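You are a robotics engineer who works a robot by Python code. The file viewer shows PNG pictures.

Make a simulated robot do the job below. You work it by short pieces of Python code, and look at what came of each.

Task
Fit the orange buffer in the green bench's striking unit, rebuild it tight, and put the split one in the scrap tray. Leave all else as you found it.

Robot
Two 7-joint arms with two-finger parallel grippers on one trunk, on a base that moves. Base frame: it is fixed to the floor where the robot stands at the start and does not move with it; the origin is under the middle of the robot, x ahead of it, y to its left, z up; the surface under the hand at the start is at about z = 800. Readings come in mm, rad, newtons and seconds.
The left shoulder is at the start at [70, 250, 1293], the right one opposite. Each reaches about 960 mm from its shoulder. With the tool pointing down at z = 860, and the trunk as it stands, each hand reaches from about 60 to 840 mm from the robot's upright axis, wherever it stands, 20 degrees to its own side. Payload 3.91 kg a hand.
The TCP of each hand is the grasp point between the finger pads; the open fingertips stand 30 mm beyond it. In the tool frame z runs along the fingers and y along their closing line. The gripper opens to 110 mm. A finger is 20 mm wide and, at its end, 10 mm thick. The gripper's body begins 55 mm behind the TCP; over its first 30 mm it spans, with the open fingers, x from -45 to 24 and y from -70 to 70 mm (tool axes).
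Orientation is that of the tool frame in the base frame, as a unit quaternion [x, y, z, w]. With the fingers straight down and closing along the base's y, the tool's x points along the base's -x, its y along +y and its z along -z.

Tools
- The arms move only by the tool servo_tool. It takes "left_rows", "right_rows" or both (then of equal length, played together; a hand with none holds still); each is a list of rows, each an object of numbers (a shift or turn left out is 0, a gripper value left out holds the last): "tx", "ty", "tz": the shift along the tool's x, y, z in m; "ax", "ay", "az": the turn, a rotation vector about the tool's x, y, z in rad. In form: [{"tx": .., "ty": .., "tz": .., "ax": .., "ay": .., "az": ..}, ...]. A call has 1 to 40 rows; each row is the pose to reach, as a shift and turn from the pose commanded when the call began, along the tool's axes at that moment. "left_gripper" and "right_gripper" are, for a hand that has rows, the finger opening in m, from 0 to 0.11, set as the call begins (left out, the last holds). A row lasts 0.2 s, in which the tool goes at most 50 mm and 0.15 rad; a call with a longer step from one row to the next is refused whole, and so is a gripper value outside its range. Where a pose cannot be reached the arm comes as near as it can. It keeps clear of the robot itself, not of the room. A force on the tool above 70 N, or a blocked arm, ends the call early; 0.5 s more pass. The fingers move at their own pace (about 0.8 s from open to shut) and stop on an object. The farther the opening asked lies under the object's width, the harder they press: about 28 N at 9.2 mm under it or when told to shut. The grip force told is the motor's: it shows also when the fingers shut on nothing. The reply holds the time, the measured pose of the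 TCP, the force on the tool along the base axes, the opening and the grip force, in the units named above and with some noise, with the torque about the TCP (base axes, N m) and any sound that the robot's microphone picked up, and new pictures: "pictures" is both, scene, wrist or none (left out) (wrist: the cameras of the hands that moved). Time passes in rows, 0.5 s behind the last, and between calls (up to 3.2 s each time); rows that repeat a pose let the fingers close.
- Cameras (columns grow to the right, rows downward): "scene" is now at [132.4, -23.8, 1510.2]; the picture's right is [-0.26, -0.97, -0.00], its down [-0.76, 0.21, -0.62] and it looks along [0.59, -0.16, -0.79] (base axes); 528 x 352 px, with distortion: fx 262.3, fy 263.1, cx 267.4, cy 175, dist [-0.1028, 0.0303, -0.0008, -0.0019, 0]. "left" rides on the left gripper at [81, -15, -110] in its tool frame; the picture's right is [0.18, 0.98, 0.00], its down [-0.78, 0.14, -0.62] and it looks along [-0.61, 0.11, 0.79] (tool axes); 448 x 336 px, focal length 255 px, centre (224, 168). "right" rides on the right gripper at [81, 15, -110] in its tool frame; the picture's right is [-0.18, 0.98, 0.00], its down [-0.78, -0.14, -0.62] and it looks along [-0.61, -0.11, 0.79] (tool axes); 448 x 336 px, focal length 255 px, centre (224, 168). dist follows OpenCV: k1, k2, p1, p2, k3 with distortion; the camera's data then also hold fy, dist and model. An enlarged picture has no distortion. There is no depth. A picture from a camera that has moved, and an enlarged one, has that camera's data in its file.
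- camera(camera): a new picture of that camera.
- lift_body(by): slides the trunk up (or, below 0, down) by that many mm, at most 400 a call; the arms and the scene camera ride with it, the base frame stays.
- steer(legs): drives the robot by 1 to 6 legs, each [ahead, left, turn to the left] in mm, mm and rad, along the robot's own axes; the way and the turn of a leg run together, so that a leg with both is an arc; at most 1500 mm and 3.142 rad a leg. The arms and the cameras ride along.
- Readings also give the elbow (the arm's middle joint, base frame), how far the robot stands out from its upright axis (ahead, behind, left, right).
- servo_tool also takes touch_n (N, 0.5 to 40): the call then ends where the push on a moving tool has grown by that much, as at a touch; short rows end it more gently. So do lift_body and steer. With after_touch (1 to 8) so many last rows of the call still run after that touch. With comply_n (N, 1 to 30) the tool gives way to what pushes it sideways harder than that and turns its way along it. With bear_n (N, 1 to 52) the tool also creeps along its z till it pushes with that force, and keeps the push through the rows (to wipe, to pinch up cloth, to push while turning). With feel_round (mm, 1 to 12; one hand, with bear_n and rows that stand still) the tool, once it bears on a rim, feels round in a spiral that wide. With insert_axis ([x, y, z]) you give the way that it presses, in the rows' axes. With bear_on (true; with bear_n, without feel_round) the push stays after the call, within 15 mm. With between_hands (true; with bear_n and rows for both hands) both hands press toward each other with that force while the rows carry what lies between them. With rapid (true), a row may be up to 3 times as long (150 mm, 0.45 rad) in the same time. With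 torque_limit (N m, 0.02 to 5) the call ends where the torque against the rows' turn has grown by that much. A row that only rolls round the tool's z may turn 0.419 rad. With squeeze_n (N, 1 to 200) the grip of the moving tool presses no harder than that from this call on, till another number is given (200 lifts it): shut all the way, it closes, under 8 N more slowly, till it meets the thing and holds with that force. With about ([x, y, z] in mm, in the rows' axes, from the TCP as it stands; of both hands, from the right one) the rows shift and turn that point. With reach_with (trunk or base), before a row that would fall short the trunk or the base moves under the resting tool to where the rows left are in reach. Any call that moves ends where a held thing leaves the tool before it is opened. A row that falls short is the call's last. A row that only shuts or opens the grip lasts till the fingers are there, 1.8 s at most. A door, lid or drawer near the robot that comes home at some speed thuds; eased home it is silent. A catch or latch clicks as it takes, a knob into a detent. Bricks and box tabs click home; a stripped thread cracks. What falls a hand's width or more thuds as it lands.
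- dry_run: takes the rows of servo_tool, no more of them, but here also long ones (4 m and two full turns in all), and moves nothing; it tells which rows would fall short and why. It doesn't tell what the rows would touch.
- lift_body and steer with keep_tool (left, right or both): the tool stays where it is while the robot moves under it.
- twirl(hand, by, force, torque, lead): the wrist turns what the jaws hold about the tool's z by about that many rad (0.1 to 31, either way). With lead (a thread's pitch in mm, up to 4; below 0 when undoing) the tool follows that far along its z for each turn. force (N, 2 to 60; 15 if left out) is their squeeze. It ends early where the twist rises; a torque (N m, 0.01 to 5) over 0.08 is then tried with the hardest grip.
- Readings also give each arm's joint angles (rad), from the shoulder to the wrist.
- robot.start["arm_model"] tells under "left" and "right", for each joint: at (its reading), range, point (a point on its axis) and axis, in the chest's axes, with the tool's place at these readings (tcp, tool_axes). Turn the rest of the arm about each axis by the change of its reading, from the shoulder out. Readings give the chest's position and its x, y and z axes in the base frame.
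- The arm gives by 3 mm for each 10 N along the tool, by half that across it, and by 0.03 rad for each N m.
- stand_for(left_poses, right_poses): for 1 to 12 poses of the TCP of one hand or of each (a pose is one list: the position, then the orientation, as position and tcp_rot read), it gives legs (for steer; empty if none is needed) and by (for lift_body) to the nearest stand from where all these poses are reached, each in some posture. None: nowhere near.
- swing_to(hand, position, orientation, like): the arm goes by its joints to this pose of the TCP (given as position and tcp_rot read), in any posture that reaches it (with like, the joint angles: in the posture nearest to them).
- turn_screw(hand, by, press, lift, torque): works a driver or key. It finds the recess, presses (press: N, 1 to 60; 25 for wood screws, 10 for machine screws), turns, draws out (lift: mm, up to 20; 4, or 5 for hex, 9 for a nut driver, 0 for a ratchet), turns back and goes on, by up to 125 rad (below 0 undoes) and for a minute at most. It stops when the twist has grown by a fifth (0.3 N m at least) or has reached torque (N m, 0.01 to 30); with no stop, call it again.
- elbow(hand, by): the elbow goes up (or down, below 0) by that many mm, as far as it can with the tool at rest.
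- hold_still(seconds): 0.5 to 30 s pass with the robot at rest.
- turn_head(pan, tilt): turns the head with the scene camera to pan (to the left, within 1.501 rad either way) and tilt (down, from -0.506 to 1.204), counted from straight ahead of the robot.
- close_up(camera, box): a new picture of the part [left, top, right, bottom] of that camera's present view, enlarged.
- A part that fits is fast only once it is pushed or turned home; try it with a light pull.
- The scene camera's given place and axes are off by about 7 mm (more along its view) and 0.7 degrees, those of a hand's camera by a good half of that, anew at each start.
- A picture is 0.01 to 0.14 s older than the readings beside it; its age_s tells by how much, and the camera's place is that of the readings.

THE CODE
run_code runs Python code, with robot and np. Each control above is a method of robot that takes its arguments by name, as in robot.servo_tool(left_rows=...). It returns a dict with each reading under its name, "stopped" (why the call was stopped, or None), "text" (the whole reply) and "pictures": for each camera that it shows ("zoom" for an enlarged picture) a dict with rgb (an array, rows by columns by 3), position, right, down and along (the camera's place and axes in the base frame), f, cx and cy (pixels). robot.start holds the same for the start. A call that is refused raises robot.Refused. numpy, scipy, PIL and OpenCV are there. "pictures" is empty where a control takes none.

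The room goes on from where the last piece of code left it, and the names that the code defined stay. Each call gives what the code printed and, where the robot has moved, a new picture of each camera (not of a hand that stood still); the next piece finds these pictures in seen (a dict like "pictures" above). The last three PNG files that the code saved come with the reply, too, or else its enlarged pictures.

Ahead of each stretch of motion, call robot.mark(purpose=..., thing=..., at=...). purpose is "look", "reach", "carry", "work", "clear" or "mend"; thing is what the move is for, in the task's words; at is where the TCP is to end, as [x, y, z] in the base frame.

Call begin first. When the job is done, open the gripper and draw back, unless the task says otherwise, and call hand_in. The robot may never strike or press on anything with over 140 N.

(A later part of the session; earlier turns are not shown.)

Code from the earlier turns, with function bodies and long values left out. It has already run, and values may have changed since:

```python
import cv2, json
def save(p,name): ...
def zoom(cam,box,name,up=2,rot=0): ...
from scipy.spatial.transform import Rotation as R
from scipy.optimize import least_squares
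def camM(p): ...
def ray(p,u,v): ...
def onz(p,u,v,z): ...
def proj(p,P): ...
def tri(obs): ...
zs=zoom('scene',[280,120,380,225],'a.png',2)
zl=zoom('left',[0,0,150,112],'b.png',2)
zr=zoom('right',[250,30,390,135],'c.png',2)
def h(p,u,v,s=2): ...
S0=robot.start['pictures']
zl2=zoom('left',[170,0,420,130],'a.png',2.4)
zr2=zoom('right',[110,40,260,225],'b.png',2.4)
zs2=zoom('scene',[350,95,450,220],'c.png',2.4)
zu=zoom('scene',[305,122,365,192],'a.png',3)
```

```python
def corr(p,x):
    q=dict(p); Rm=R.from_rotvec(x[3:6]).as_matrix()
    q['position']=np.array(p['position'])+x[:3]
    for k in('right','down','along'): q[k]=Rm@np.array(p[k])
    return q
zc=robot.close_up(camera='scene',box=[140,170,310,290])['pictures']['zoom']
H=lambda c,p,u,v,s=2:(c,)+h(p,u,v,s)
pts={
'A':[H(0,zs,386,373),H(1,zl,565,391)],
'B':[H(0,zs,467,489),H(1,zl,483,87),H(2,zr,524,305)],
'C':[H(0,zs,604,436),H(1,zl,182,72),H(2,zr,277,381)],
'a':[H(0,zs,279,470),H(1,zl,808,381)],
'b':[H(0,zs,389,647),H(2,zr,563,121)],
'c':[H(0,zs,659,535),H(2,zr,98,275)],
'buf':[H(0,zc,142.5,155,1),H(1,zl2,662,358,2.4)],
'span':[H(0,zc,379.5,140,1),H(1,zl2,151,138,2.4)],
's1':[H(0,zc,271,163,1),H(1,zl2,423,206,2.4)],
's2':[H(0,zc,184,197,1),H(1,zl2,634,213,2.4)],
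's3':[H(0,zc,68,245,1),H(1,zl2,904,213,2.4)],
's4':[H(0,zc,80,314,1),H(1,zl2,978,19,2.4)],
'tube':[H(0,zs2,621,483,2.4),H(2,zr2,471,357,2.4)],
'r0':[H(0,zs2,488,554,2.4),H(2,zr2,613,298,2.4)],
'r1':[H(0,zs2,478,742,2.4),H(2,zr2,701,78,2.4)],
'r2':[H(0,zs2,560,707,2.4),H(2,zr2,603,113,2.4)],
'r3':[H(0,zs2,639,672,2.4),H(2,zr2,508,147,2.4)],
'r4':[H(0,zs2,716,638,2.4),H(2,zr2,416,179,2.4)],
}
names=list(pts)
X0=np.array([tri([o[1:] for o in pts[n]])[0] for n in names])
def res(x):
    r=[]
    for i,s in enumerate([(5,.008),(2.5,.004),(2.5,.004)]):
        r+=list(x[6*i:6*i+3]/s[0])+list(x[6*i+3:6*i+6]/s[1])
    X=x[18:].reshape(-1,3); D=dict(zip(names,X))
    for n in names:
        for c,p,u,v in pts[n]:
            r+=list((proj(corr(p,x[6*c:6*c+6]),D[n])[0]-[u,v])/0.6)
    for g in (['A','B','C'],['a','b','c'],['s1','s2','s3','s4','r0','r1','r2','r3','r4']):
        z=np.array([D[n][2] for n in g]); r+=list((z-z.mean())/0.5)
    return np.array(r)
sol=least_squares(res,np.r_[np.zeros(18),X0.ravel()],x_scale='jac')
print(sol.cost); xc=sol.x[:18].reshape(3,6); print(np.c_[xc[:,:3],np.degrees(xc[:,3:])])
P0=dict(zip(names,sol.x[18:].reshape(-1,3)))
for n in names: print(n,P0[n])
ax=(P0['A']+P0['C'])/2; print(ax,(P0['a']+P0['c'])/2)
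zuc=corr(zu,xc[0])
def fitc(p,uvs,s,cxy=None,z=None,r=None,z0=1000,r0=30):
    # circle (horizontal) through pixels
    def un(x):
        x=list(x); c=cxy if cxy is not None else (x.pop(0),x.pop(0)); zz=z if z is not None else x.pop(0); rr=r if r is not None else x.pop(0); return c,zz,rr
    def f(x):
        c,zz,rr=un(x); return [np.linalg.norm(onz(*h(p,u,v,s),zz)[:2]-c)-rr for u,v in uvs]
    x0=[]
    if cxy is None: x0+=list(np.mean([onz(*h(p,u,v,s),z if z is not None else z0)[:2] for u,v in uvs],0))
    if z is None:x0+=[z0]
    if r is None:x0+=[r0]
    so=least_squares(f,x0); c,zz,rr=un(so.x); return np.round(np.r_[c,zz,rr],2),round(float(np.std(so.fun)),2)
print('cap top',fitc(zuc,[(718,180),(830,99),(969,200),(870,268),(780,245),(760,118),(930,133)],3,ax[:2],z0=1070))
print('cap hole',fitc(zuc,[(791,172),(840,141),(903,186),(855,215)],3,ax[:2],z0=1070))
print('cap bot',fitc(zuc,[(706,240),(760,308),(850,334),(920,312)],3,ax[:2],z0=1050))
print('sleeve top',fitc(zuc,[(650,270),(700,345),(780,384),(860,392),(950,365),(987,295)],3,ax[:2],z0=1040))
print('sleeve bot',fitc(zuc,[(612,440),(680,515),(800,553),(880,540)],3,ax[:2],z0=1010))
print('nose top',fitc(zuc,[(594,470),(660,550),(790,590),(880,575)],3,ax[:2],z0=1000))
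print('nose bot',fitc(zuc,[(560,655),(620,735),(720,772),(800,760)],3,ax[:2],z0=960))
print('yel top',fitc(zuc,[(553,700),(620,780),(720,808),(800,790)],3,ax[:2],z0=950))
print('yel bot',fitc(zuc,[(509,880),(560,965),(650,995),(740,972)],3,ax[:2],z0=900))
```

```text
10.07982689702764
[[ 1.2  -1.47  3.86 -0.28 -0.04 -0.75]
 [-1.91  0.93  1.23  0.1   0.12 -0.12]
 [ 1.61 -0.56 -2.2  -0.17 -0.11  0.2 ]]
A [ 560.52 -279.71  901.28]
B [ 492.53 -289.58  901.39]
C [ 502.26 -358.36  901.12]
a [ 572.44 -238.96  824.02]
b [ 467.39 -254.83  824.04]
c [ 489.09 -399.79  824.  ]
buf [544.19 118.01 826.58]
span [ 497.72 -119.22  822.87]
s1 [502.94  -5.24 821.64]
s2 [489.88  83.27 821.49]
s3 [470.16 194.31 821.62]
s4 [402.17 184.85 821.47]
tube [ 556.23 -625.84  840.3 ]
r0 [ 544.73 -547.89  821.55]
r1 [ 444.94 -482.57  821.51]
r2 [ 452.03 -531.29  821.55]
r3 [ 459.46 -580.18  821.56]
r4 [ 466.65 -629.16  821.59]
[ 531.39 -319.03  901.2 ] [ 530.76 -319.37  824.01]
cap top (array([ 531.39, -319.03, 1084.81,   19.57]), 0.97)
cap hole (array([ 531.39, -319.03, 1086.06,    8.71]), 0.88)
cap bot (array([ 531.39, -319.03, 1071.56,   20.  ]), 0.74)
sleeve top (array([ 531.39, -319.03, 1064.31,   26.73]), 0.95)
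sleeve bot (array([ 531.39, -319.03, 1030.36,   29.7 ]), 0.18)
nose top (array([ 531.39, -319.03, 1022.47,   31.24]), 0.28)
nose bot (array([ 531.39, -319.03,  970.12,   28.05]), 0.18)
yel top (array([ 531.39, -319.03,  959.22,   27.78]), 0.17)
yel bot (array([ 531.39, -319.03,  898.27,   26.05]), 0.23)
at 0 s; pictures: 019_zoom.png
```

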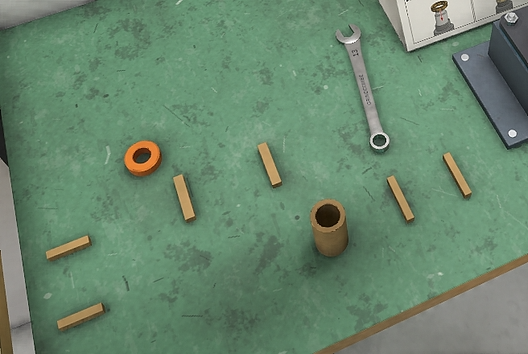

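```python
sc=corr(S0['scene'],xc[0]); TZ=814
print('board bl',onz(*h(corr(zs,xc[0]),146,457),TZ),'br',onz(*h(corr(zs,xc[0]),830,213),TZ))
zs2c=corr(zs2,xc[0]); zr2c=corr(zr2,xc[2])
print('tray corners',[tri([h(zs2c,*a,2.4),h(zr2c,*b,2.4)]) for a,b in [((541,229),(441,614)),((721,165),(270,683)),((453,124),(508,720))]])
print('tray far',onz(*h(zs2c,603,75,2.4),845))
print('bench corner',onz(*h(zs2c,1180,560,2.4),TZ),onz(*h(zs2c,555,55,2.4),TZ),onz(*h(zs2c,570,845,2.4),TZ))
print('tall tube base/top',onz(*h(corr(zc,xc[0]),330,240,1),TZ),[onz(*h(corr(zc,xc[0]),328,215,1),z) for z in(850,860,870)])
bl=onz(*h(corr(zs,xc[0]),146,457),TZ); br=onz(*h(corr(zs,xc[0]),830,213),TZ)
e=(br-bl)/np.linalg.norm(br-bl); o,d=ray(sc,369,68); t=((br-o)@e)/(d@e); print('board top right',o+t*d)

ST={'r':robot.start}; LOG=[]
def upd(r,show=True):
    ST['r']=r
    for k in r:
        if k not in('pictures','text'): ST[k]=r[k]
    LOG.append({k:v for k,v in r.items() if k!='pictures'})
    if show: print(r['text'])
    return r
upd(robot.start,False)
def pose(hd): return np.array(ST[hd+'_position'],float),R.from_quat(ST[hd+'_tcp_rot'])
DOWN=R.from_quat([0,1,0,0])
def yawR(deg): return R.from_euler('z',deg,degrees=True)*DOWN
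def yaw_of(Rr): 
    m=(Rr*DOWN.inv()).as_matrix(); return np.degrees(np.arctan2(m[1,0],m[0,0]))
def path(p0,pts,rad=40):
    P=[np.array(p0,float)]+[np.array(p,float) for p in pts]; out=[P[0]]
    for i in range(1,len(P)-1):
        a,b,c=P[i-1],P[i],P[i+1]; la,lc=np.linalg.norm(a-b),np.linalg.norm(c-b)
        rr=rad[i-1] if hasattr(rad,'__len__') else rad
        s=b+(a-b)/max(la,1e-6)*min(rr,la*.5); e=b+(c-b)/max(lc,1e-6)*min(rr,lc*.5)
        for t in np.linspace(0,1,12): out.append((1-t)**2*s+2*t*(1-t)*b+t*t*e)
    out.append(P[-1]); return np.array(out)
def plan(hd,pts,R1=None,v=40,n=None,rad=40,rspan=(0,1),base=None,w=0.13):
    p0,R0=base if base is not None else pose(hd); R1=R0 if R1 is None else R1
    Q=path(p0,pts,rad); s=np.r_[0,np.cumsum(np.linalg.norm(np.diff(Q,axis=0),axis=1))]; L=s[-1]
    rv=(R0.inv()*R1).as_rotvec(); ang=np.linalg.norm(rv)
    if n is None: n=int(max(2,np.ceil(L/v*1.35),np.ceil(ang/w*1.35/(rspan[1]-rspan[0]))))
    t=np.arange(1,n+1)/n; a=.25
    u=np.where(t<a,t*t/(2*a),np.where(t>1-a,1-a-(1-t)**2/(2*a),t-a/2))/(1-a)
    rows=[]
    for ui in u:
        p=np.array([np.interp(ui*L,s,Q[:,k]) for k in range(3)]) if L>1e-6 else p0
        d=R0.inv().apply(p-p0)/1000; a_=rv*np.clip((ui-rspan[0])/(rspan[1]-rspan[0]),0,1)
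        rows.append(dict(tx=float(d[0]),ty=float(d[1]),tz=float(d[2]),ax=float(a_[0]),ay=float(a_[1]),az=float(a_[2])))
    return rows
rr=plan('right',[(531,-319,1150)],DOWN,n=12); lr=plan('left',[(520,118,1000)],DOWN,n=12)
print(robot.dry_run(left_rows=lr,right_rows=rr)['text'])
for tgt in [(531,-319,1030),(720,-740,900),(560,-720,880)]:
    print(tgt,robot.dry_run(right_rows=plan('right',[tgt],DOWN,n=4))['text'])
print(robot.dry_run(left_rows=plan('left',[(531,-319,1010)],DOWN,n=4))['text'])
```

```text
board bl [ 603.93 -181.59  814.  ] br [ 660.2  -594.14  814.  ]
tray corners [(array([ 745.38, -706.19,  825.98]), [7.6, 7.6]), (array([ 753.78, -821.56,  851.02]), [0.5, 0.5]), (array([ 822.89, -681.27,  850.97]), [7.2, 7.2])]
tray far [ 858.14 -810.94  845.  ]
bench corner [ 447.78 -901.45  814.  ] [ 919.97 -828.47  814.  ] [ 387.72 -498.82  814.  ]
tall tube base/top [410.9 -46.  814. ] [array([420.54, -48.51, 850.  ]), array([416.22, -48.16, 860.  ]), array([411.9 , -47.81, 870.  ])]
board top right [ 814.62 -573.08 1067.22]
every row is in reach
(531, -319, 1030) every row is in reach
(720, -740, 900) right hand would fall short: row 3, 4 (row 3: joint 7 at its end (1 is at the shoulder); short by 176.0 mm and 0.017 rad; no clear posture reaches the last pose from here; it does with the base 71.0 mm ahead and -71.0 to the left and the trunk moved by -150.0; with reach_with the robot looks for a place from which the rows are in reach)
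(560, -720, 880) right hand would fall short: row 3, 4 (row 3: joint 7 at its end (1 is at the shoulder); short by 102.0 mm and 0.017 rad; another posture of the arm reaches the last pose; with reach_with the robot looks for a place from which the rows are in reach)
left hand would fall short: row 4 (row 4: joint 2 at its end (1 is at the shoulder); short by 43.0 mm and 0.0 rad; no clear posture reaches the last pose from here; it does with the base 0.0 mm ahead and -100.0 to the left; it does with the tool turned by [-0.262, 0.0, 0.0] rad about the base axes; with reach_with the robot looks for a place from which the rows are in reach)
at 0 s; pictures: scene
```

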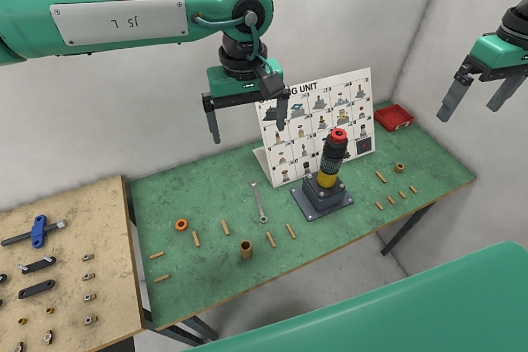

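```python
zw=zoom('scene',[340,130,528,300],'a.png',2)
zw2=zoom('right',[0,0,224,168],'b.png',2)
q=lambda y:list(yawR(y).as_quat())
tilt=(R.from_rotvec(np.radians(-30)*np.array([np.sin(np.radians(25)),np.cos(np.radians(25)),0]))*yawR(-25))
print(tilt.apply([0,0,1]))
print(robot.stand_for(left_poses=[[544,118,845]+q(0),[531,-319,1010]+q(-40)],right_poses=[[531,-319,1030]+q(0),[531,-319,1180]+q(0),[785,-748,860]+list(tilt.as_quat()),[556,-626,890]+q(-20)])['text'])
```

```text
a.png 1.90 times; it has an f, cx and cy of its own (354, 528, 3) 499.3 -27.9 92.6
b.png 2.00 times; it has an f, cx and cy of its own (336, 448, 3) 509.3 448.0 336.0
[ 0.45 -0.21 -0.87]
legs: [[150.0, -150.0, 0.0]]
by: 0.0
at 0 s; pictures: scene, a.png, b.png
```

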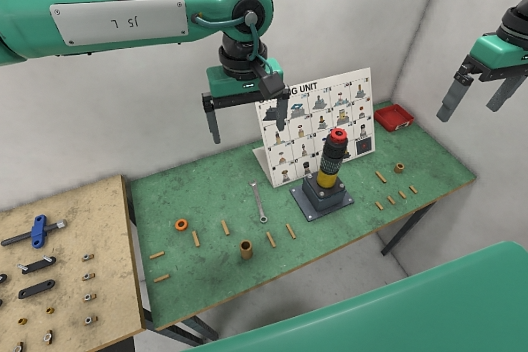

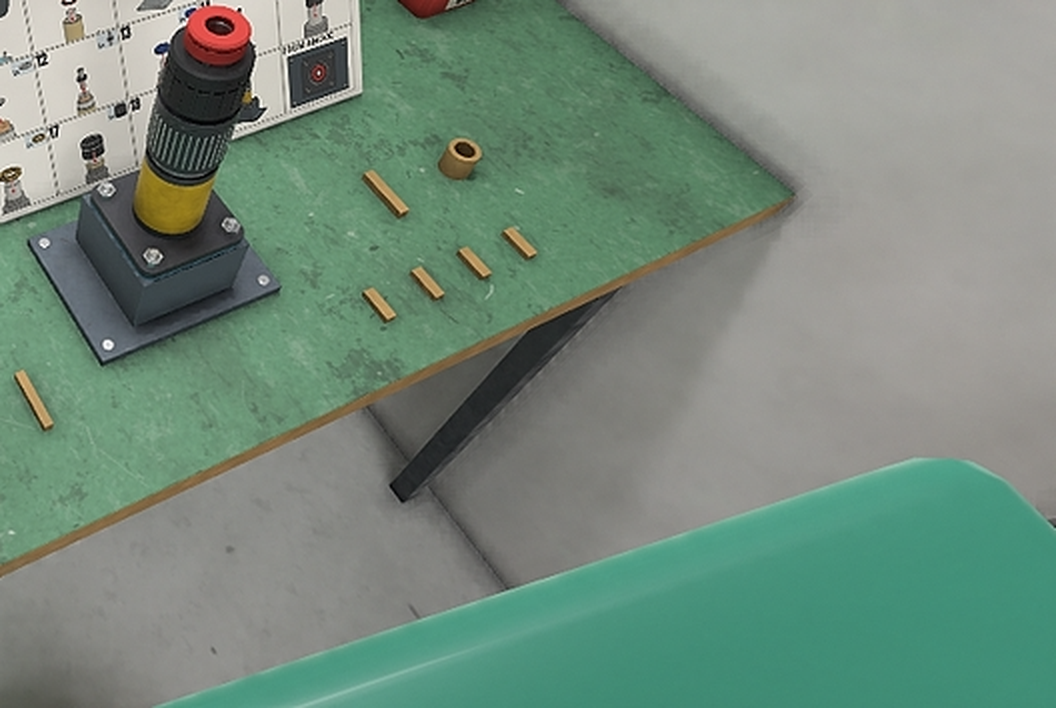

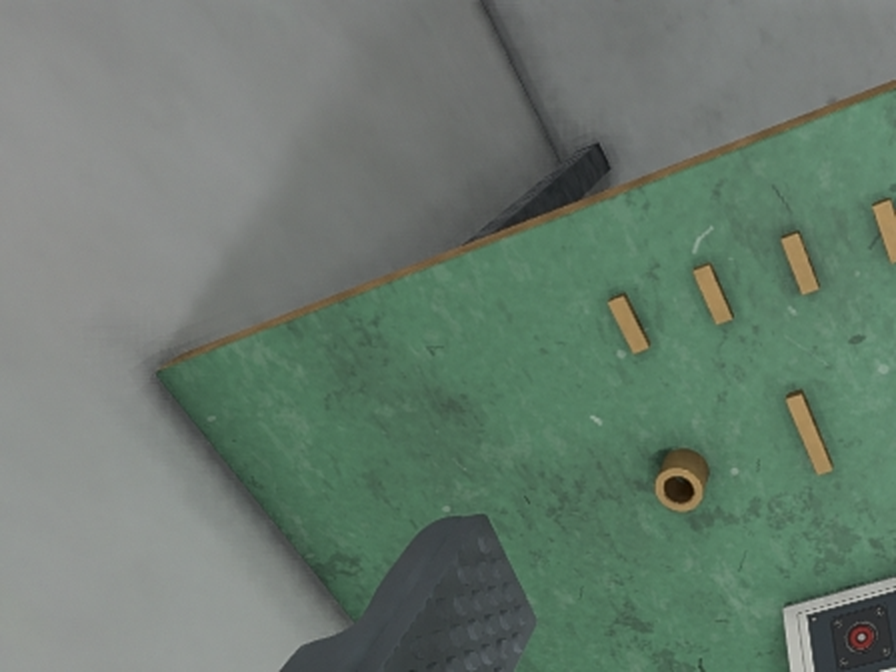

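```python
zwc=corr(zw,xc[0]); zw2c=corr(zw2,xc[2])
print('wall foot',onz(*h(zwc,368,408),0),onz(*h(zwc,510,587),0),onz(*h(zw2c,485,0),0),onz(*h(zw2c,560,160),0))
print('leg foot',onz(*h(zwc,400,497),0), 'corner',tri([h(zwc,797,195),h(zw2c,157,374)]))
AM=robot.start['arm_model']
def fk(hd,qj,chest=None):
    m=AM[hd]; T=np.eye(4); pts=[]
    for i in range(7):
        p=np.array(m['point'][i]); pts.append(T[:3,:3]@p+T[:3,3])
        Ri=R.from_rotvec(np.array(m['axis'][i])/np.linalg.norm(m['axis'][i])*(qj[i]-m['at'][i])).as_matrix()
        Ti=np.eye(4);Ti[:3,:3]=Ri;Ti[:3,3]=p-Ri@p; T=T@Ti
    c=np.array(ST['chest position'] if chest is None else chest); C=np.array(ST['chest axes']).T
    return c+C@(T[:3,:3]@m['tcp']+T[:3,3]),R.from_matrix(C@T[:3,:3]@np.array(m['tool_axes']).T),[c+C@p for p in pts]
def ik(hd,p,Rr,q0,chest=None,wq=2):
    rg=np.array(AM[hd]['range'])
    def f(qj):
        a,b,_=fk(hd,qj,chest); return np.r_[a-p,(b.inv()*Rr).as_rotvec()*300,(qj-q0)*wq]
    s=least_squares(f,np.clip(q0,rg[:,0]+.031,rg[:,1]-.031),bounds=(rg[:,0]+.03,rg[:,1]-.03)); a,b,pts=fk(hd,s.x,chest)
    return s.x,np.linalg.norm(a-p),np.degrees((b.inv()*Rr).magnitude()),pts[3]
for ch in([40,-170,1292],[70,-190,1292]):
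    print(ch); qj=np.array(ST['right_joint angles'])
    for p,Rr in [((531,-319,1150),yawR(0)),((531,-319,1030),yawR(0)),((531,-319,1030),yawR(-90)),((556,-626,890),yawR(-30)),((785,-748,860),tilt)]:
        qj,e,a,el=ik('right',np.array(p),Rr,qj,ch); print(' R',p,qj,round(e,1),round(a,1),el)
    qj=np.array(ST['left_joint angles'])
    for p,Rr in [((544,118,845),yawR(0)),((531,-319,1010),yawR(0)),((531,-319,1010),yawR(-45))]:
        qj,e,a,el=ik('left',np.array(p),Rr,qj,ch); print(' L',p,qj,round(e,1),round(a,1),el)
```

```text
wall foot [ 640.69 -896.85    0.  ] [ 330.8  -948.76    0.  ] [ 333.16 -929.58    0.  ] [ 503.18 -908.03    0.  ]
leg foot [ 494.13 -866.39    0.  ] corner (array([ 447.79, -900.01,  815.64]), [1.5, 1.5])
[40, -170, 1292]
 R (531, -319, 1150) [ 1.24  0.64 -1.04  2.04 -1.67  1.98 -1.84] 0.0 0.0 [ 422.67 -642.68 1195.6 ]
 R (531, -319, 1030) [ 1.07  0.68 -1.17  2.03 -1.89  1.8  -1.91] 0.0 0.0 [ 392.67 -654.19 1143.54]
 R (531, -319, 1030) [ 0.89  0.6  -0.95  2.03 -2.01  1.96 -0.41] 0.0 0.0 [ 377.69 -629.77 1088.68]
 R (556, -626, 890) [ 0.69  1.15 -0.99  1.7  -1.93  1.37 -2.14] 0.0 0.0 [ 227.33 -776.19 1162.11]
 R (785, -748, 860) [ 0.93  0.81 -1.07  0.89 -2.21  0.85 -2.55] 0.0 0.0 [ 342.77 -694.45 1126.25]
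 L (544, 118, 845) [ 1.47  0.84 -2.15  1.8  -1.83  0.96 -2.08] 0.0 0.0 [ 381.87  370.14 1252.75]
 L (531, -319, 1010) [ 1.6  -0.07 -1.85  1.5  -1.52  1.29 -1.59] 0.0 0.0 [ 503.69   36.73 1299.95]
 L (531, -319, 1010) [ 1.6  -0.06 -1.84  1.5  -1.52  1.3  -2.38] 0.0 0.0 [ 503.85   37.65 1296.78]
[70, -190, 1292]
 R (531, -319, 1150) [ 1.25  0.61 -1.06  2.11 -1.64  1.98 -1.72] 0.0 0.0 [ 459.49 -652.53 1195.09]
 R (531, -319, 1030) [ 1.07  0.65 -1.2   2.1  -1.89  1.8  -1.81] 0.0 0.0 [ 427.97 -666.17 1141.32]
 R (531, -319, 1030) [ 0.89  0.58 -0.99  2.1  -2.    1.97 -0.31] 0.0 0.0 [ 410.11 -641.73 1083.75]
 R (556, -626, 890) [ 0.68  1.2  -1.05  1.81 -1.94  1.33 -2.05] 0.0 0.0 [ 244.92 -804.16 1173.86]
 R (785, -748, 860) [ 0.88  0.89 -1.1   1.09 -2.26  0.88 -2.39] 0.0 0.0 [ 345.07 -738.24 1130.52]
 L (544, 118, 845) [ 1.47  0.92 -2.18  1.88 -1.89  0.95 -2.06] 0.0 0.0 [ 388.14  371.52 1255.71]
 L (531, -319, 1010) [ 1.61 -0.02 -1.85  1.63 -1.55  1.29 -1.5 ] 0.0 0.0 [ 535.47   37.09 1302.24]
 L (531, -319, 1010) [ 1.61 -0.01 -1.85  1.63 -1.55  1.29 -2.29] 0.0 0.0 [ 535.53   37.53 1300.79]
at 0 s; pictures: none, as the robot has not moved
```

```python
robot.mark(purpose='reach',thing='striking unit',at=[531,-319,1150])
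r=upd(robot.steer(legs=[[45,-150,0]]))
```

```text
clock: 2.0
left_position: [539.0, -237.6, 1202.8]
left_tcp_rot: [-0.001, 1.0, 0.001, -0.001]
left_wrist_force: [-0.4, 0.7, 0.7]
left_ft_torque: [-0.01, -0.03, -0.01]
left_grip_width: 110.2
left_grip_force: 0.0
left_joint angles: [1.899, 0.129, -1.672, 1.672, -1.255, 1.484, -1.628]
left_elbow: [492.5, 134.7, 1418.0]
right_position: [428.3, -617.8, 1256.4]
right_tcp_rot: [0.0, 1.0, 0.001, -0.001]
right_wrist_force: [-0.5, 0.0, -0.4]
right_ft_torque: [-0.03, 0.03, -0.01]
right_grip_width: 110.2
right_grip_force: 0.0
right_joint angles: [0.749, 1.524, -0.25, 2.133, -1.321, 2.007, -2.501]
right_elbow: [145.5, -794.1, 1289.8]
trunk travel left (down, up): [-728.0, 212.0]
robot x, y, heading: [45.7, -147.6, 0.0]
stands out: [542.0, 290.0, 337.0, 726.0]
chest position: [48.7, -151.9, 1291.0]
chest axes: [[1.0, 0.0001, -0.0033], [-0.0001, 1.0, 0.002], [0.0033, -0.002, 1.0]]
head pan, tilt: [-0.262, 0.904]
at 2 s; pictures: scene, right, left
```

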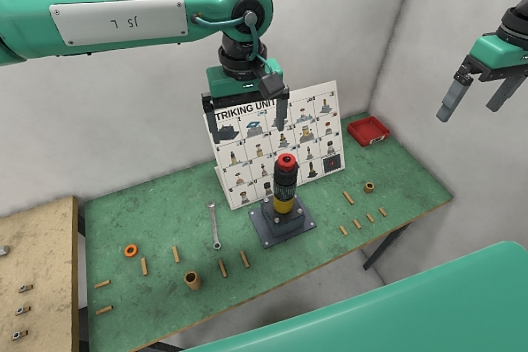

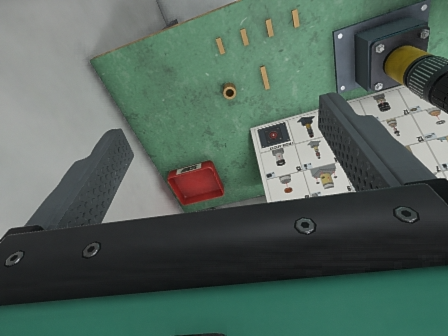

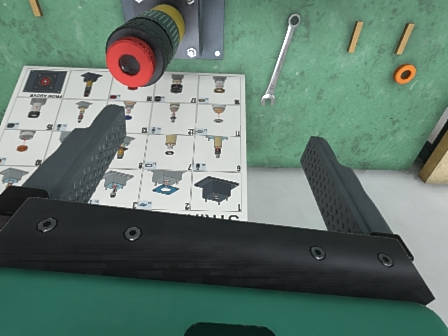

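```python
V={}
V['s1']=zoom('scene',[245,145,325,255],'a.png',3)
V['l1']=zoom('left',[95,0,235,105],'b.png',2.4)
V['r1']=zoom('right',[320,0,448,110],'c.png',2.4)
P1=dict(seen); R1=dict(ST)
V['l1b']=robot.close_up(camera='left',box=[250,0,448,130])['pictures']['zoom']
V['r1b']=robot.close_up(camera='right',box=[150,0,330,210])['pictures']['zoom']
V['l1board']=robot.close_up(camera='left',box=[20,60,250,220])['pictures']['zoom']
```

```text
a.png 3.19 times; it has an f, cx and cy of its own (354, 528, 3) 836.1 206.6 95.8
b.png 3.20 times; it has an f, cx and cy of its own (336, 448, 3) 814.9 412.8 537.6
c.png 3.05 times; it has an f, cx and cy of its own (336, 448, 3) 777.8 -236.2 513.2
at 2 s; pictures: a.png, b.png, c.png
```

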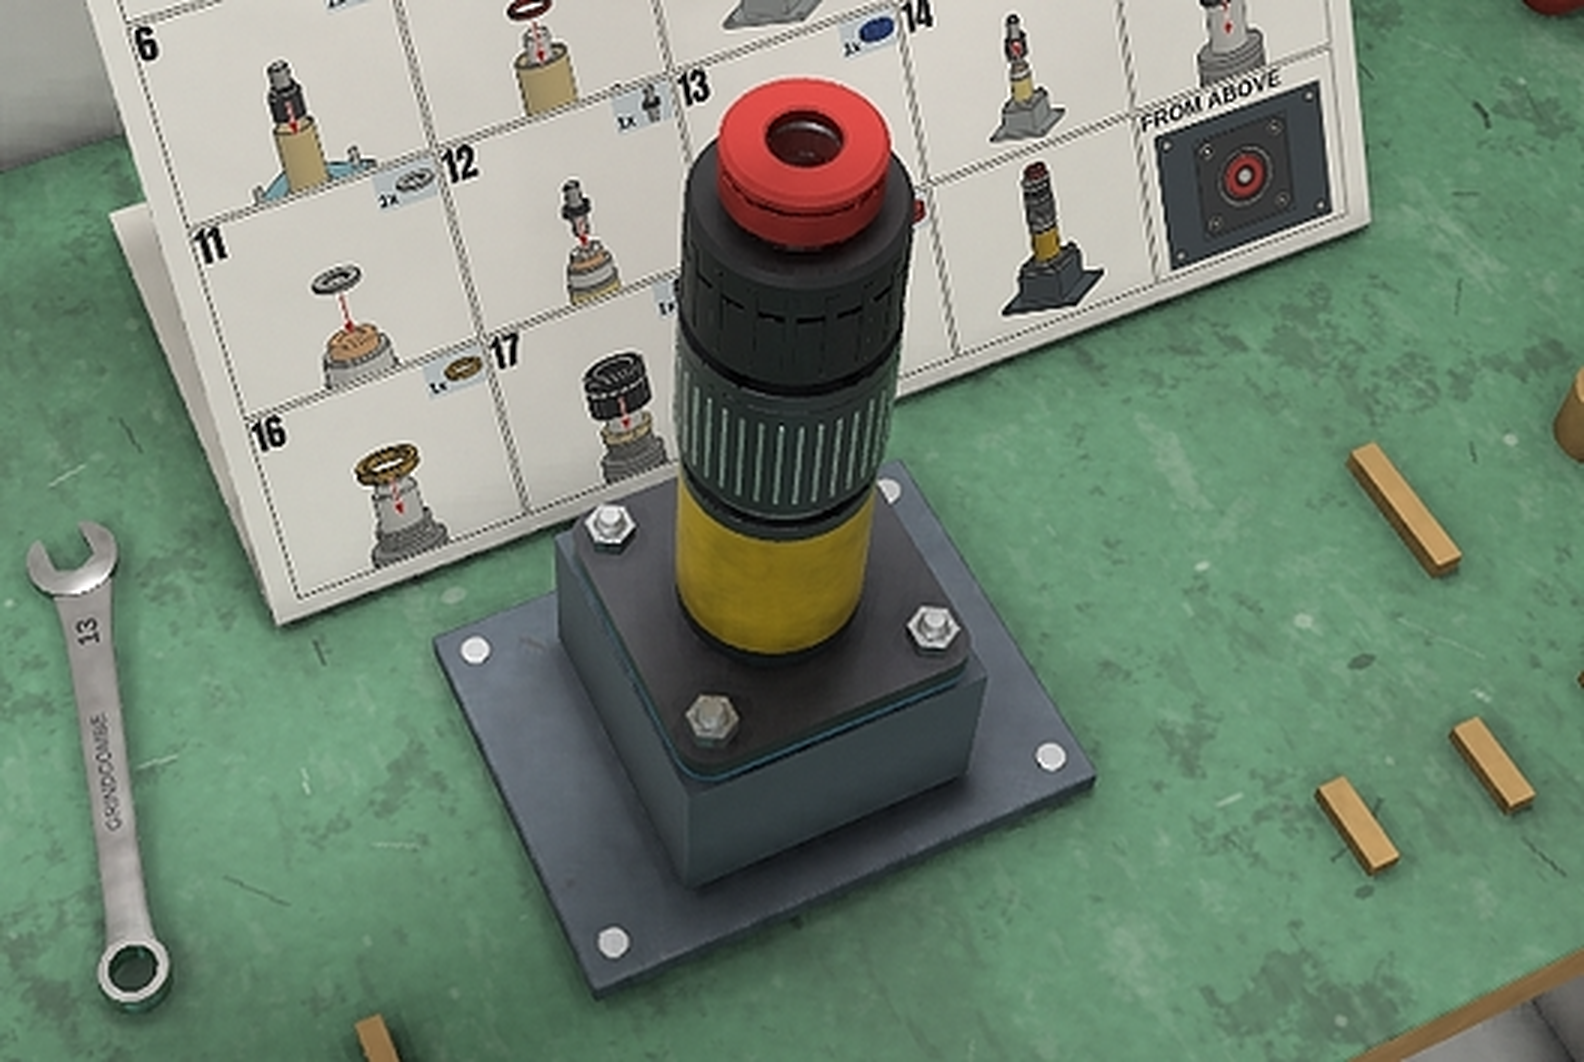

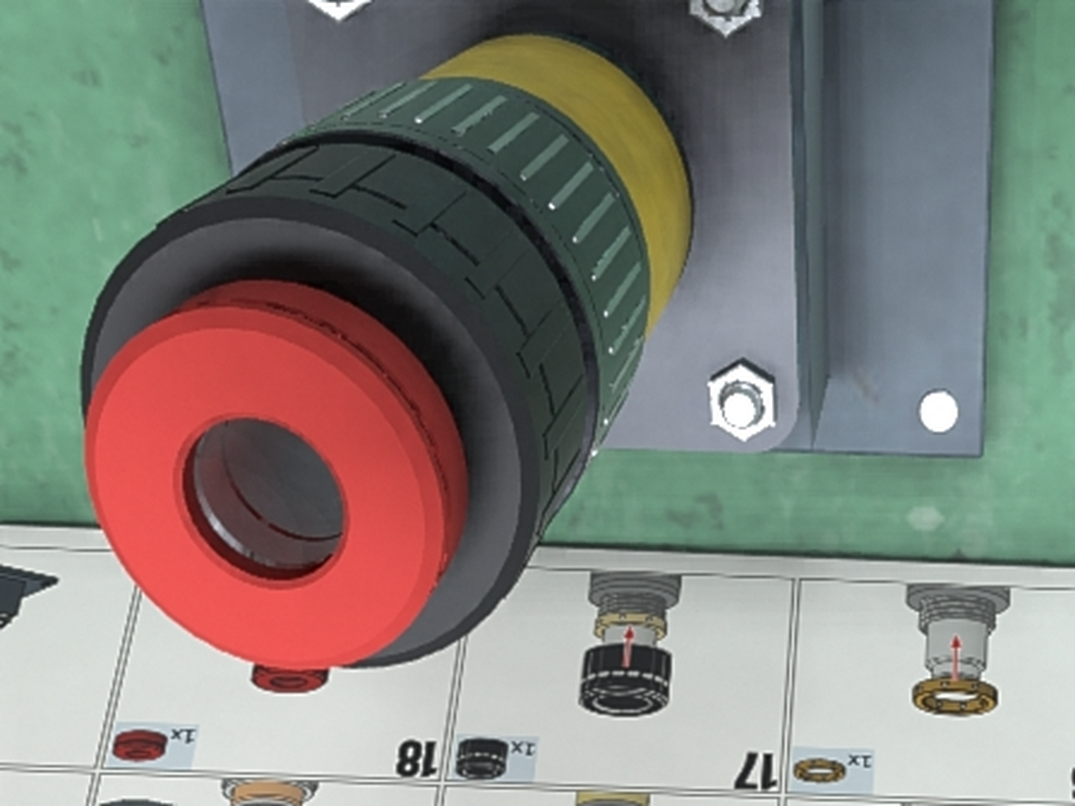

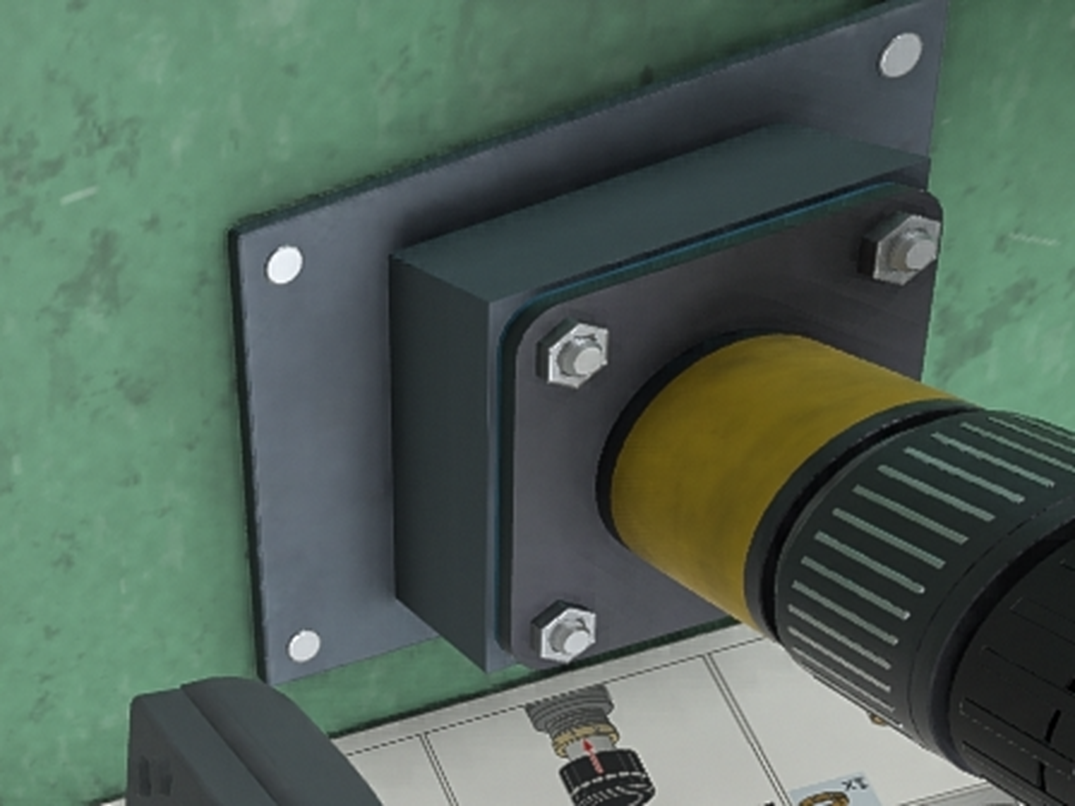

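```python
robot.mark(purpose='reach',thing='striking unit nose (right), orange buffer (left)',at=[531,-319,1140])
rr=plan('right',[(500,-420,1190),(531,-319,1140)],yawR(-20),n=14,rad=80); lr=plan('left',[(540,-60,1160),(540,115,950)],yawR(0),n=14,rad=120)
print(robot.dry_run(left_rows=lr,right_rows=rr)['text'])
r=upd(robot.servo_tool(left_rows=lr,right_rows=rr,left_gripper=0.06,right_gripper=0.085))
```

```text
every row is in reach
clock: 5.8
left_position: [538.8, 116.6, 948.9]
left_tcp_rot: [0.0, 1.0, 0.0, 0.002]
left_wrist_force: [0.3, -0.2, 0.1]
left_ft_torque: [0.0, -0.01, -0.02]
left_grip_width: 60.0
left_grip_force: 0.1
left_joint angles: [1.576, 0.937, -2.014, 2.011, -1.77, 1.171, -2.026]
left_elbow: [365.2, 414.9, 1288.6]
right_position: [531.1, -317.6, 1142.3]
right_tcp_rot: [0.175, 0.985, 0.0, -0.002]
right_wrist_force: [-0.7, -0.3, -0.1]
right_ft_torque: [0.0, 0.02, -0.02]
right_grip_width: 84.7
right_grip_force: 0.1
right_joint angles: [1.417, 0.764, -1.276, 2.093, -1.574, 1.789, -1.478]
right_elbow: [416.7, -660.3, 1254.4]
left joints allow a turn about the tool's z of: [0.873, -5.061]
right joints allow a turn about the tool's z of: [4.363, -1.396]
trunk travel left (down, up): [-728.0, 212.0]
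robot x, y, heading: [45.6, -147.4, 0.0]
stands out: [547.0, 290.0, 643.0, 590.0]
chest position: [50.4, -148.5, 1295.4]
chest axes: [[1.0, 0.0003, -0.0037], [-0.0003, 1.0, -0.0003], [0.0037, 0.0003, 1.0]]
head pan, tilt: [-0.262, 0.904]
at 6 s; pictures: scene, right, left
```

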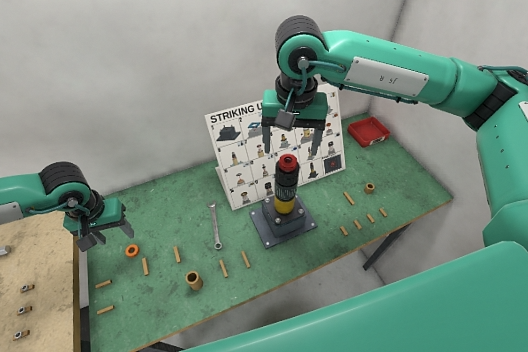

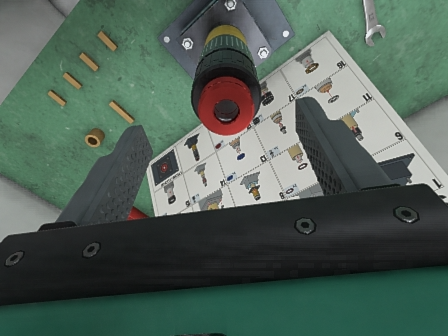

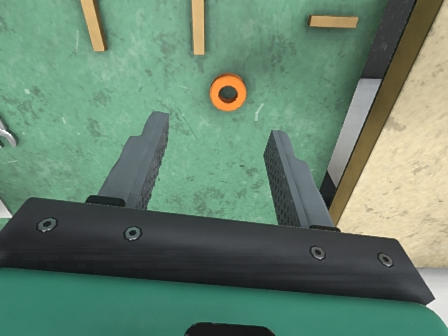

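```python
P2=dict(seen); R2=dict(ST)
V['r2']=zoom('right',[140,0,320,135],'a.png',2.4)
V['l2']=zoom('left',[188,62,268,122],'b.png',2.4)
V['s2']=zoom('scene',[245,100,335,200],'c.png',3)
```

```text
a.png 2.49 times; it has an f, cx and cy of its own (336, 448, 3) 633.8 209.1 418.1
b.png 5.60 times; it has an f, cx and cy of its own (336, 448, 3) 1426.0 201.6 593.6
c.png 3.50 times; it has an f, cx and cy of its own (354, 528, 3) 918.5 183.0 265.8
at 6 s; pictures: a.png, b.png, c.png
```

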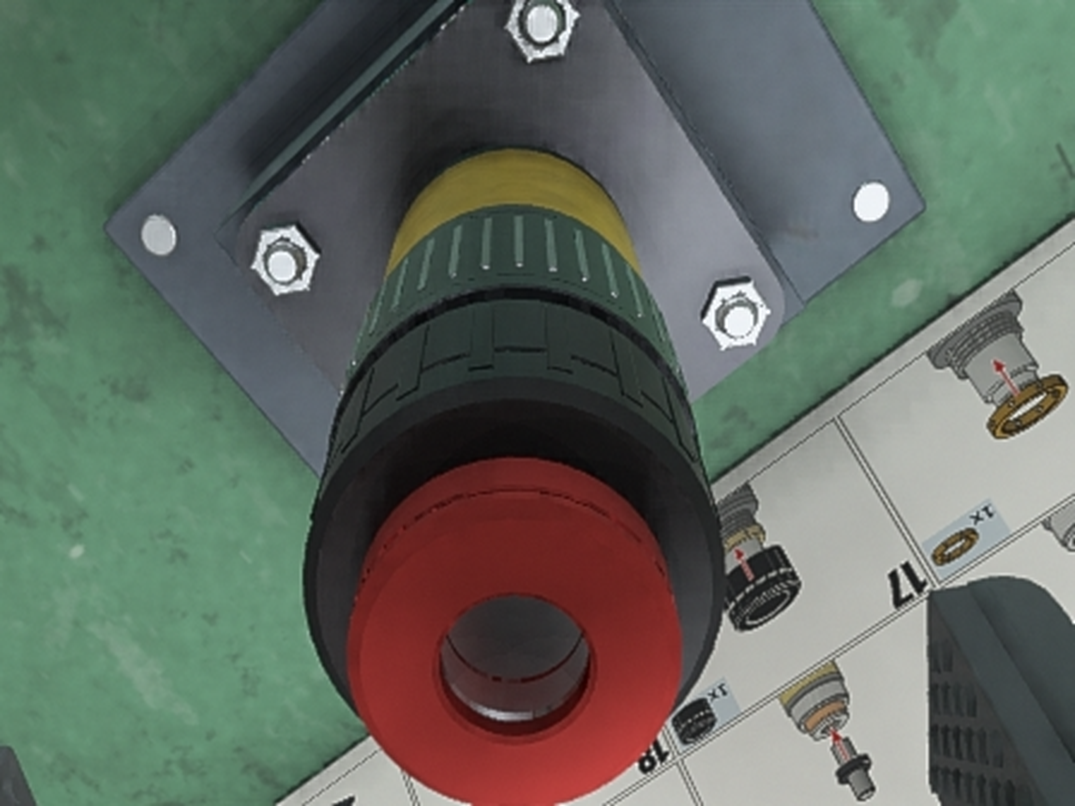

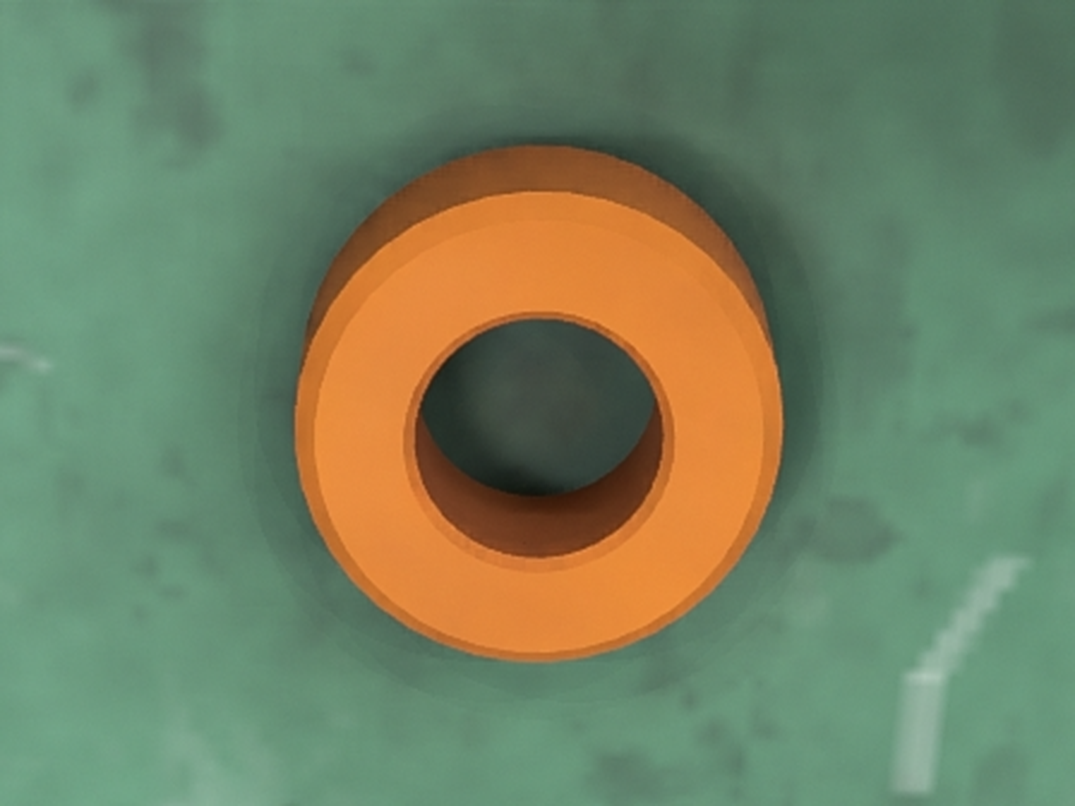

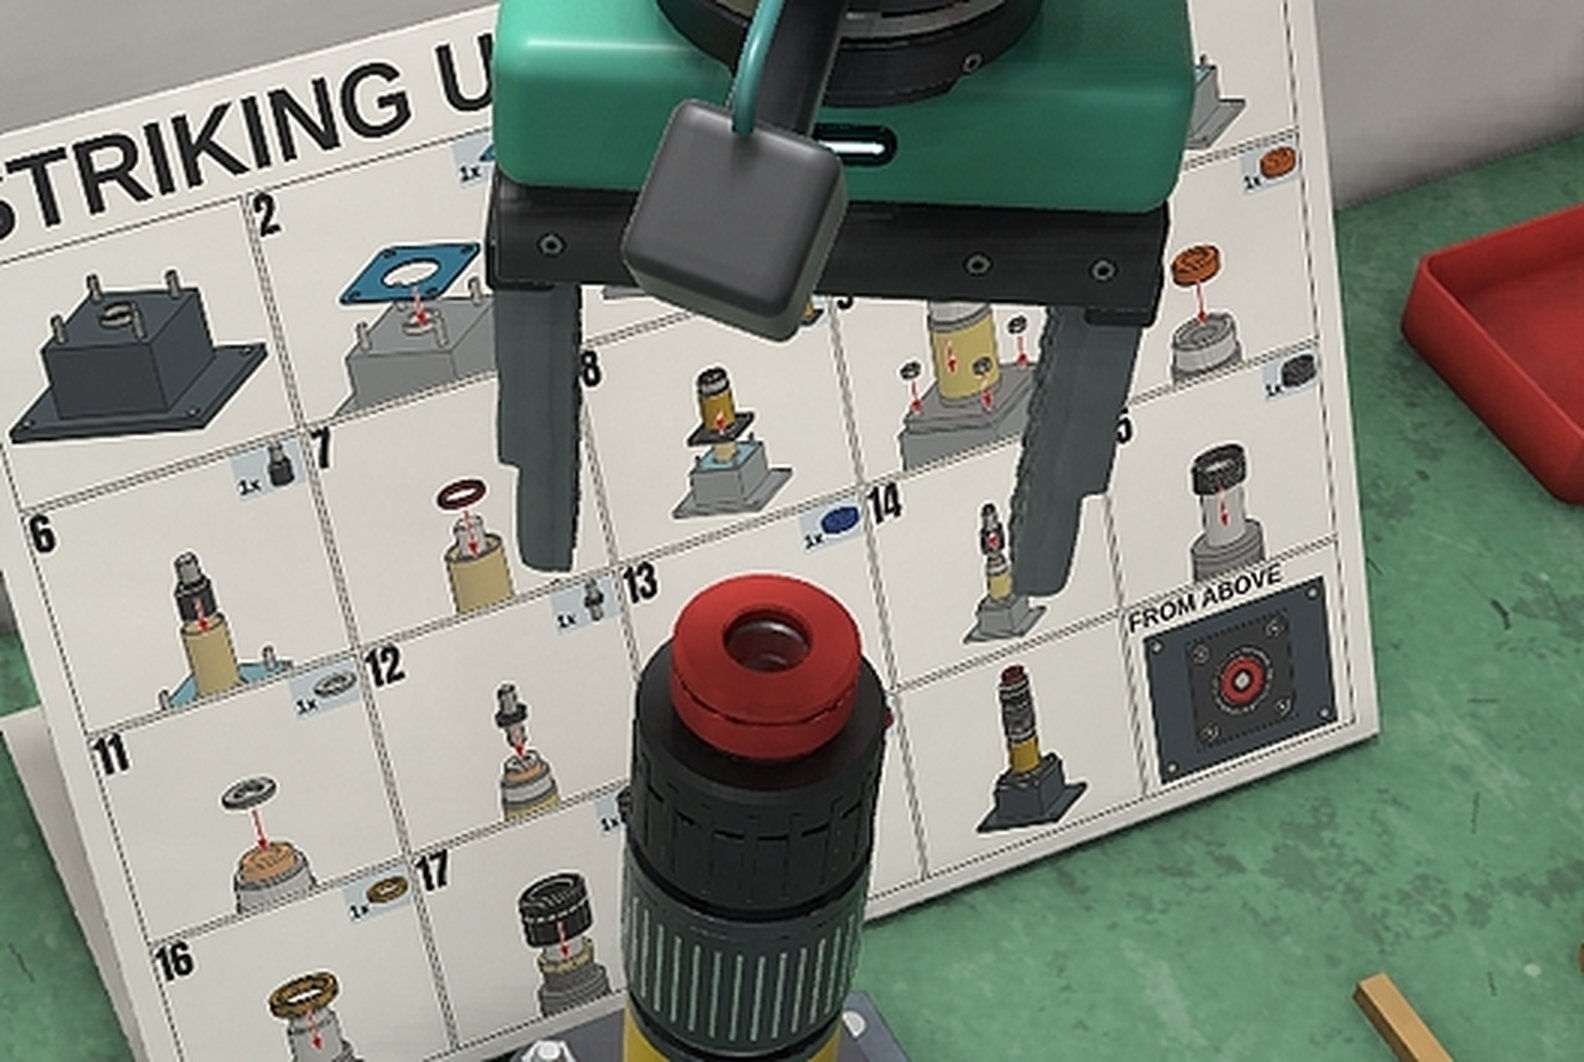

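```python
for i in range(4):
    r=robot.camera(camera='right'); p=r['pictures']['right']; print(p['position'],p['along'].tolist(),[k for k in r if k!='pictures'])
def corr2(p,x,n=None):
    # x: mount error in the camera's own axes; n: extra pose error in base axes
    q=dict(p); M=camM(p); U,_,Vt=np.linalg.svd(M); M=U@Vt
    pos=np.array(p['position'])+M@x[:3]; M=M@R.from_rotvec(x[3:6]).as_matrix()
    if n is not None:
        pos=pos+n[:3]; M=R.from_rotvec(n[3:6]).as_matrix()@M
    q['position']=pos; q['right'],q['down'],q['along']=M.T
    return q
OBS=[]  # (point, cam, stop, pic, u, v)
for n in names:
    for c,p,u,v in pts[n]: OBS.append((n,c,0,p,u,v))
def add(c,stop,p,s,**kw):
    for n,(u,v) in kw.items(): OBS.append((n,c,stop)+h(p,u,v,s))
add(0,1,V['s1'],3,A=(610,515),B=(712,709),C=(935,618),a=(475,649),b=(613,942),c=(1050,756),cap=(804,138),span=(134,966),r0=(1408,503),r1=(1360,821),r2=(1496,759))
add(0,0,zu,3,cap=(846,177))
add(1,1,V['l1'],2.4,A=(738,411),a=(938,411),cap=(260,500))
add(2,1,V['r1'],2.4,B=(921,254),C=(588,360),D=(575,641),b=(900,55),c=(284,265),d=(303,646))
add(2,0,zr,2,D=(312,584),d=(164,560))
add(2,2,V['r2'],2.4,A=(740,320),B=(542,22),C=(282,265),a=(871,201),c=(159,235),cap=(515,667))
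add(1,2,V['l2'],2.4,buf=(539,440))
add(0,2,V['s2'],3,cap=(767,638))
add(1,2,P2['left'],1,s2=(198,23))
OBS.pop()
def BA(OBS,verbose=True):
    nm=sorted({o[0] for o in OBS}); vs=sorted({(o[1],o[2]) for o in OBS})
    X0=[]
    for n in nm:
        ob=[o[3:] for o in OBS if o[0]==n]; X0.append(tri(ob)[0])
    nv=len(vs)
    def res(x):
        r=[]
        for i,s in enumerate([(5,.008),(2.5,.004),(2.5,.004)]): r+=list(x[6*i:6*i+3]/s[0])+list(x[6*i+3:6*i+6]/s[1])
        b=x[18:21]; r+=list(b/[3,3,.003])
        N=x[21:21+6*nv].reshape(-1,6); r+=list((N/[.5,.5,.5,.0015,.0015,.0015]).ravel())
        D=dict(zip(nm,x[21+6*nv:].reshape(-1,3))); cache={}
        for n,c,s,p,u,v in OBS:
            k=(c,s,id(p))
            if k not in cache:
                e=N[vs.index((c,s))].copy()
                if s==0:
                    e[:2]+=b[:2]+b[2]*np.array([-p['position'][1],p['position'][0]]); e[5]+=b[2]
                cache[k]=corr2(p,x[6*c:6*c+6],e)
            r+=list((proj(cache[k],D[n])[0]-[u,v])/0.6)
        for g in (['A','B','C','D'],['a','b','c','d'],['s1','s2','s3','s4','r0','r1','r2','r3','r4']):
            z=np.array([D[n][2] for n in g]); r+=list((z-z.mean())/0.4)
        c0=(D['A']+D['C'])[:2]/2
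        for c1 in((D['B']+D['D'])/2,(D['a']+D['c'])/2,(D['b']+D['d'])/2,D['cap']): r+=list((c1[:2]-c0)/0.4)
        return np.array(r)
    so=least_squares(res,np.r_[np.zeros(21+6*nv),np.ravel(X0)],x_scale='jac',max_nfev=12)
    x=so.x; cov=np.linalg.inv(so.jac.T@so.jac); sd=np.sqrt(np.diag(cov))
    D=dict(zip(nm,x[21+6*nv:].reshape(-1,3))); SD=dict(zip(nm,sd[21+6*nv:].reshape(-1,3)))
    if verbose:
        print('cost',so.cost,len(so.fun)-len(x)); m=x[:18].reshape(3,6); print(np.c_[m[:,:3],np.degrees(m[:,3:])]); print('base',x[18:21])
        for n in nm: print(n,D[n],SD[n])
    return x[:18].reshape(3,6),D,dict(zip(vs,x[21:21+6*nv].reshape(-1,6)))
MC,PT,NV=BA(OBS)
```

```text
[ 460.6 -275.3 1252.6] [0.5289, -0.3121, -0.7892] ['stopped', 'text', 'taken']
[ 460.6 -275.3 1252.6] [0.5289, -0.3121, -0.7892] ['stopped', 'text', 'taken']
[ 460.6 -275.3 1252.6] [0.5289, -0.3121, -0.7892] ['stopped', 'text', 'taken']
[ 460.6 -275.3 1252.6] [0.5289, -0.3121, -0.7892] ['stopped', 'text', 'taken']
Traceback (most recent call last):
  File "code15", line 17, in <module>
    add(0,1,V['s1'],3,A=(610,515),B=(712,709),C=(935,618),a=(475,649),b=(613,942),c=(1050,756),cap=(804,138),span=(134,966),r0=(1408,503),r1=(1360,821),r2=(1496,759))
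    ~~~^^^^^^^^^^^^^^^^^^^^^^^^^^^^^^^^^^^^^^^^^^^^^^^^^^^^^^^^^^^^^^^^^^^^^^^^^^^^^^^^^^^^^^^^^^^^^^^^^^^^^^^^^^^^^^^^^^^^^^^^^^^^^^^^^^^^^^^^^^^^^^^^^^^^^^^^^^^^^^^
TypeError: add() got multiple values for argument 'c'
at 6 s; pictures: none, as the robot has not moved
```

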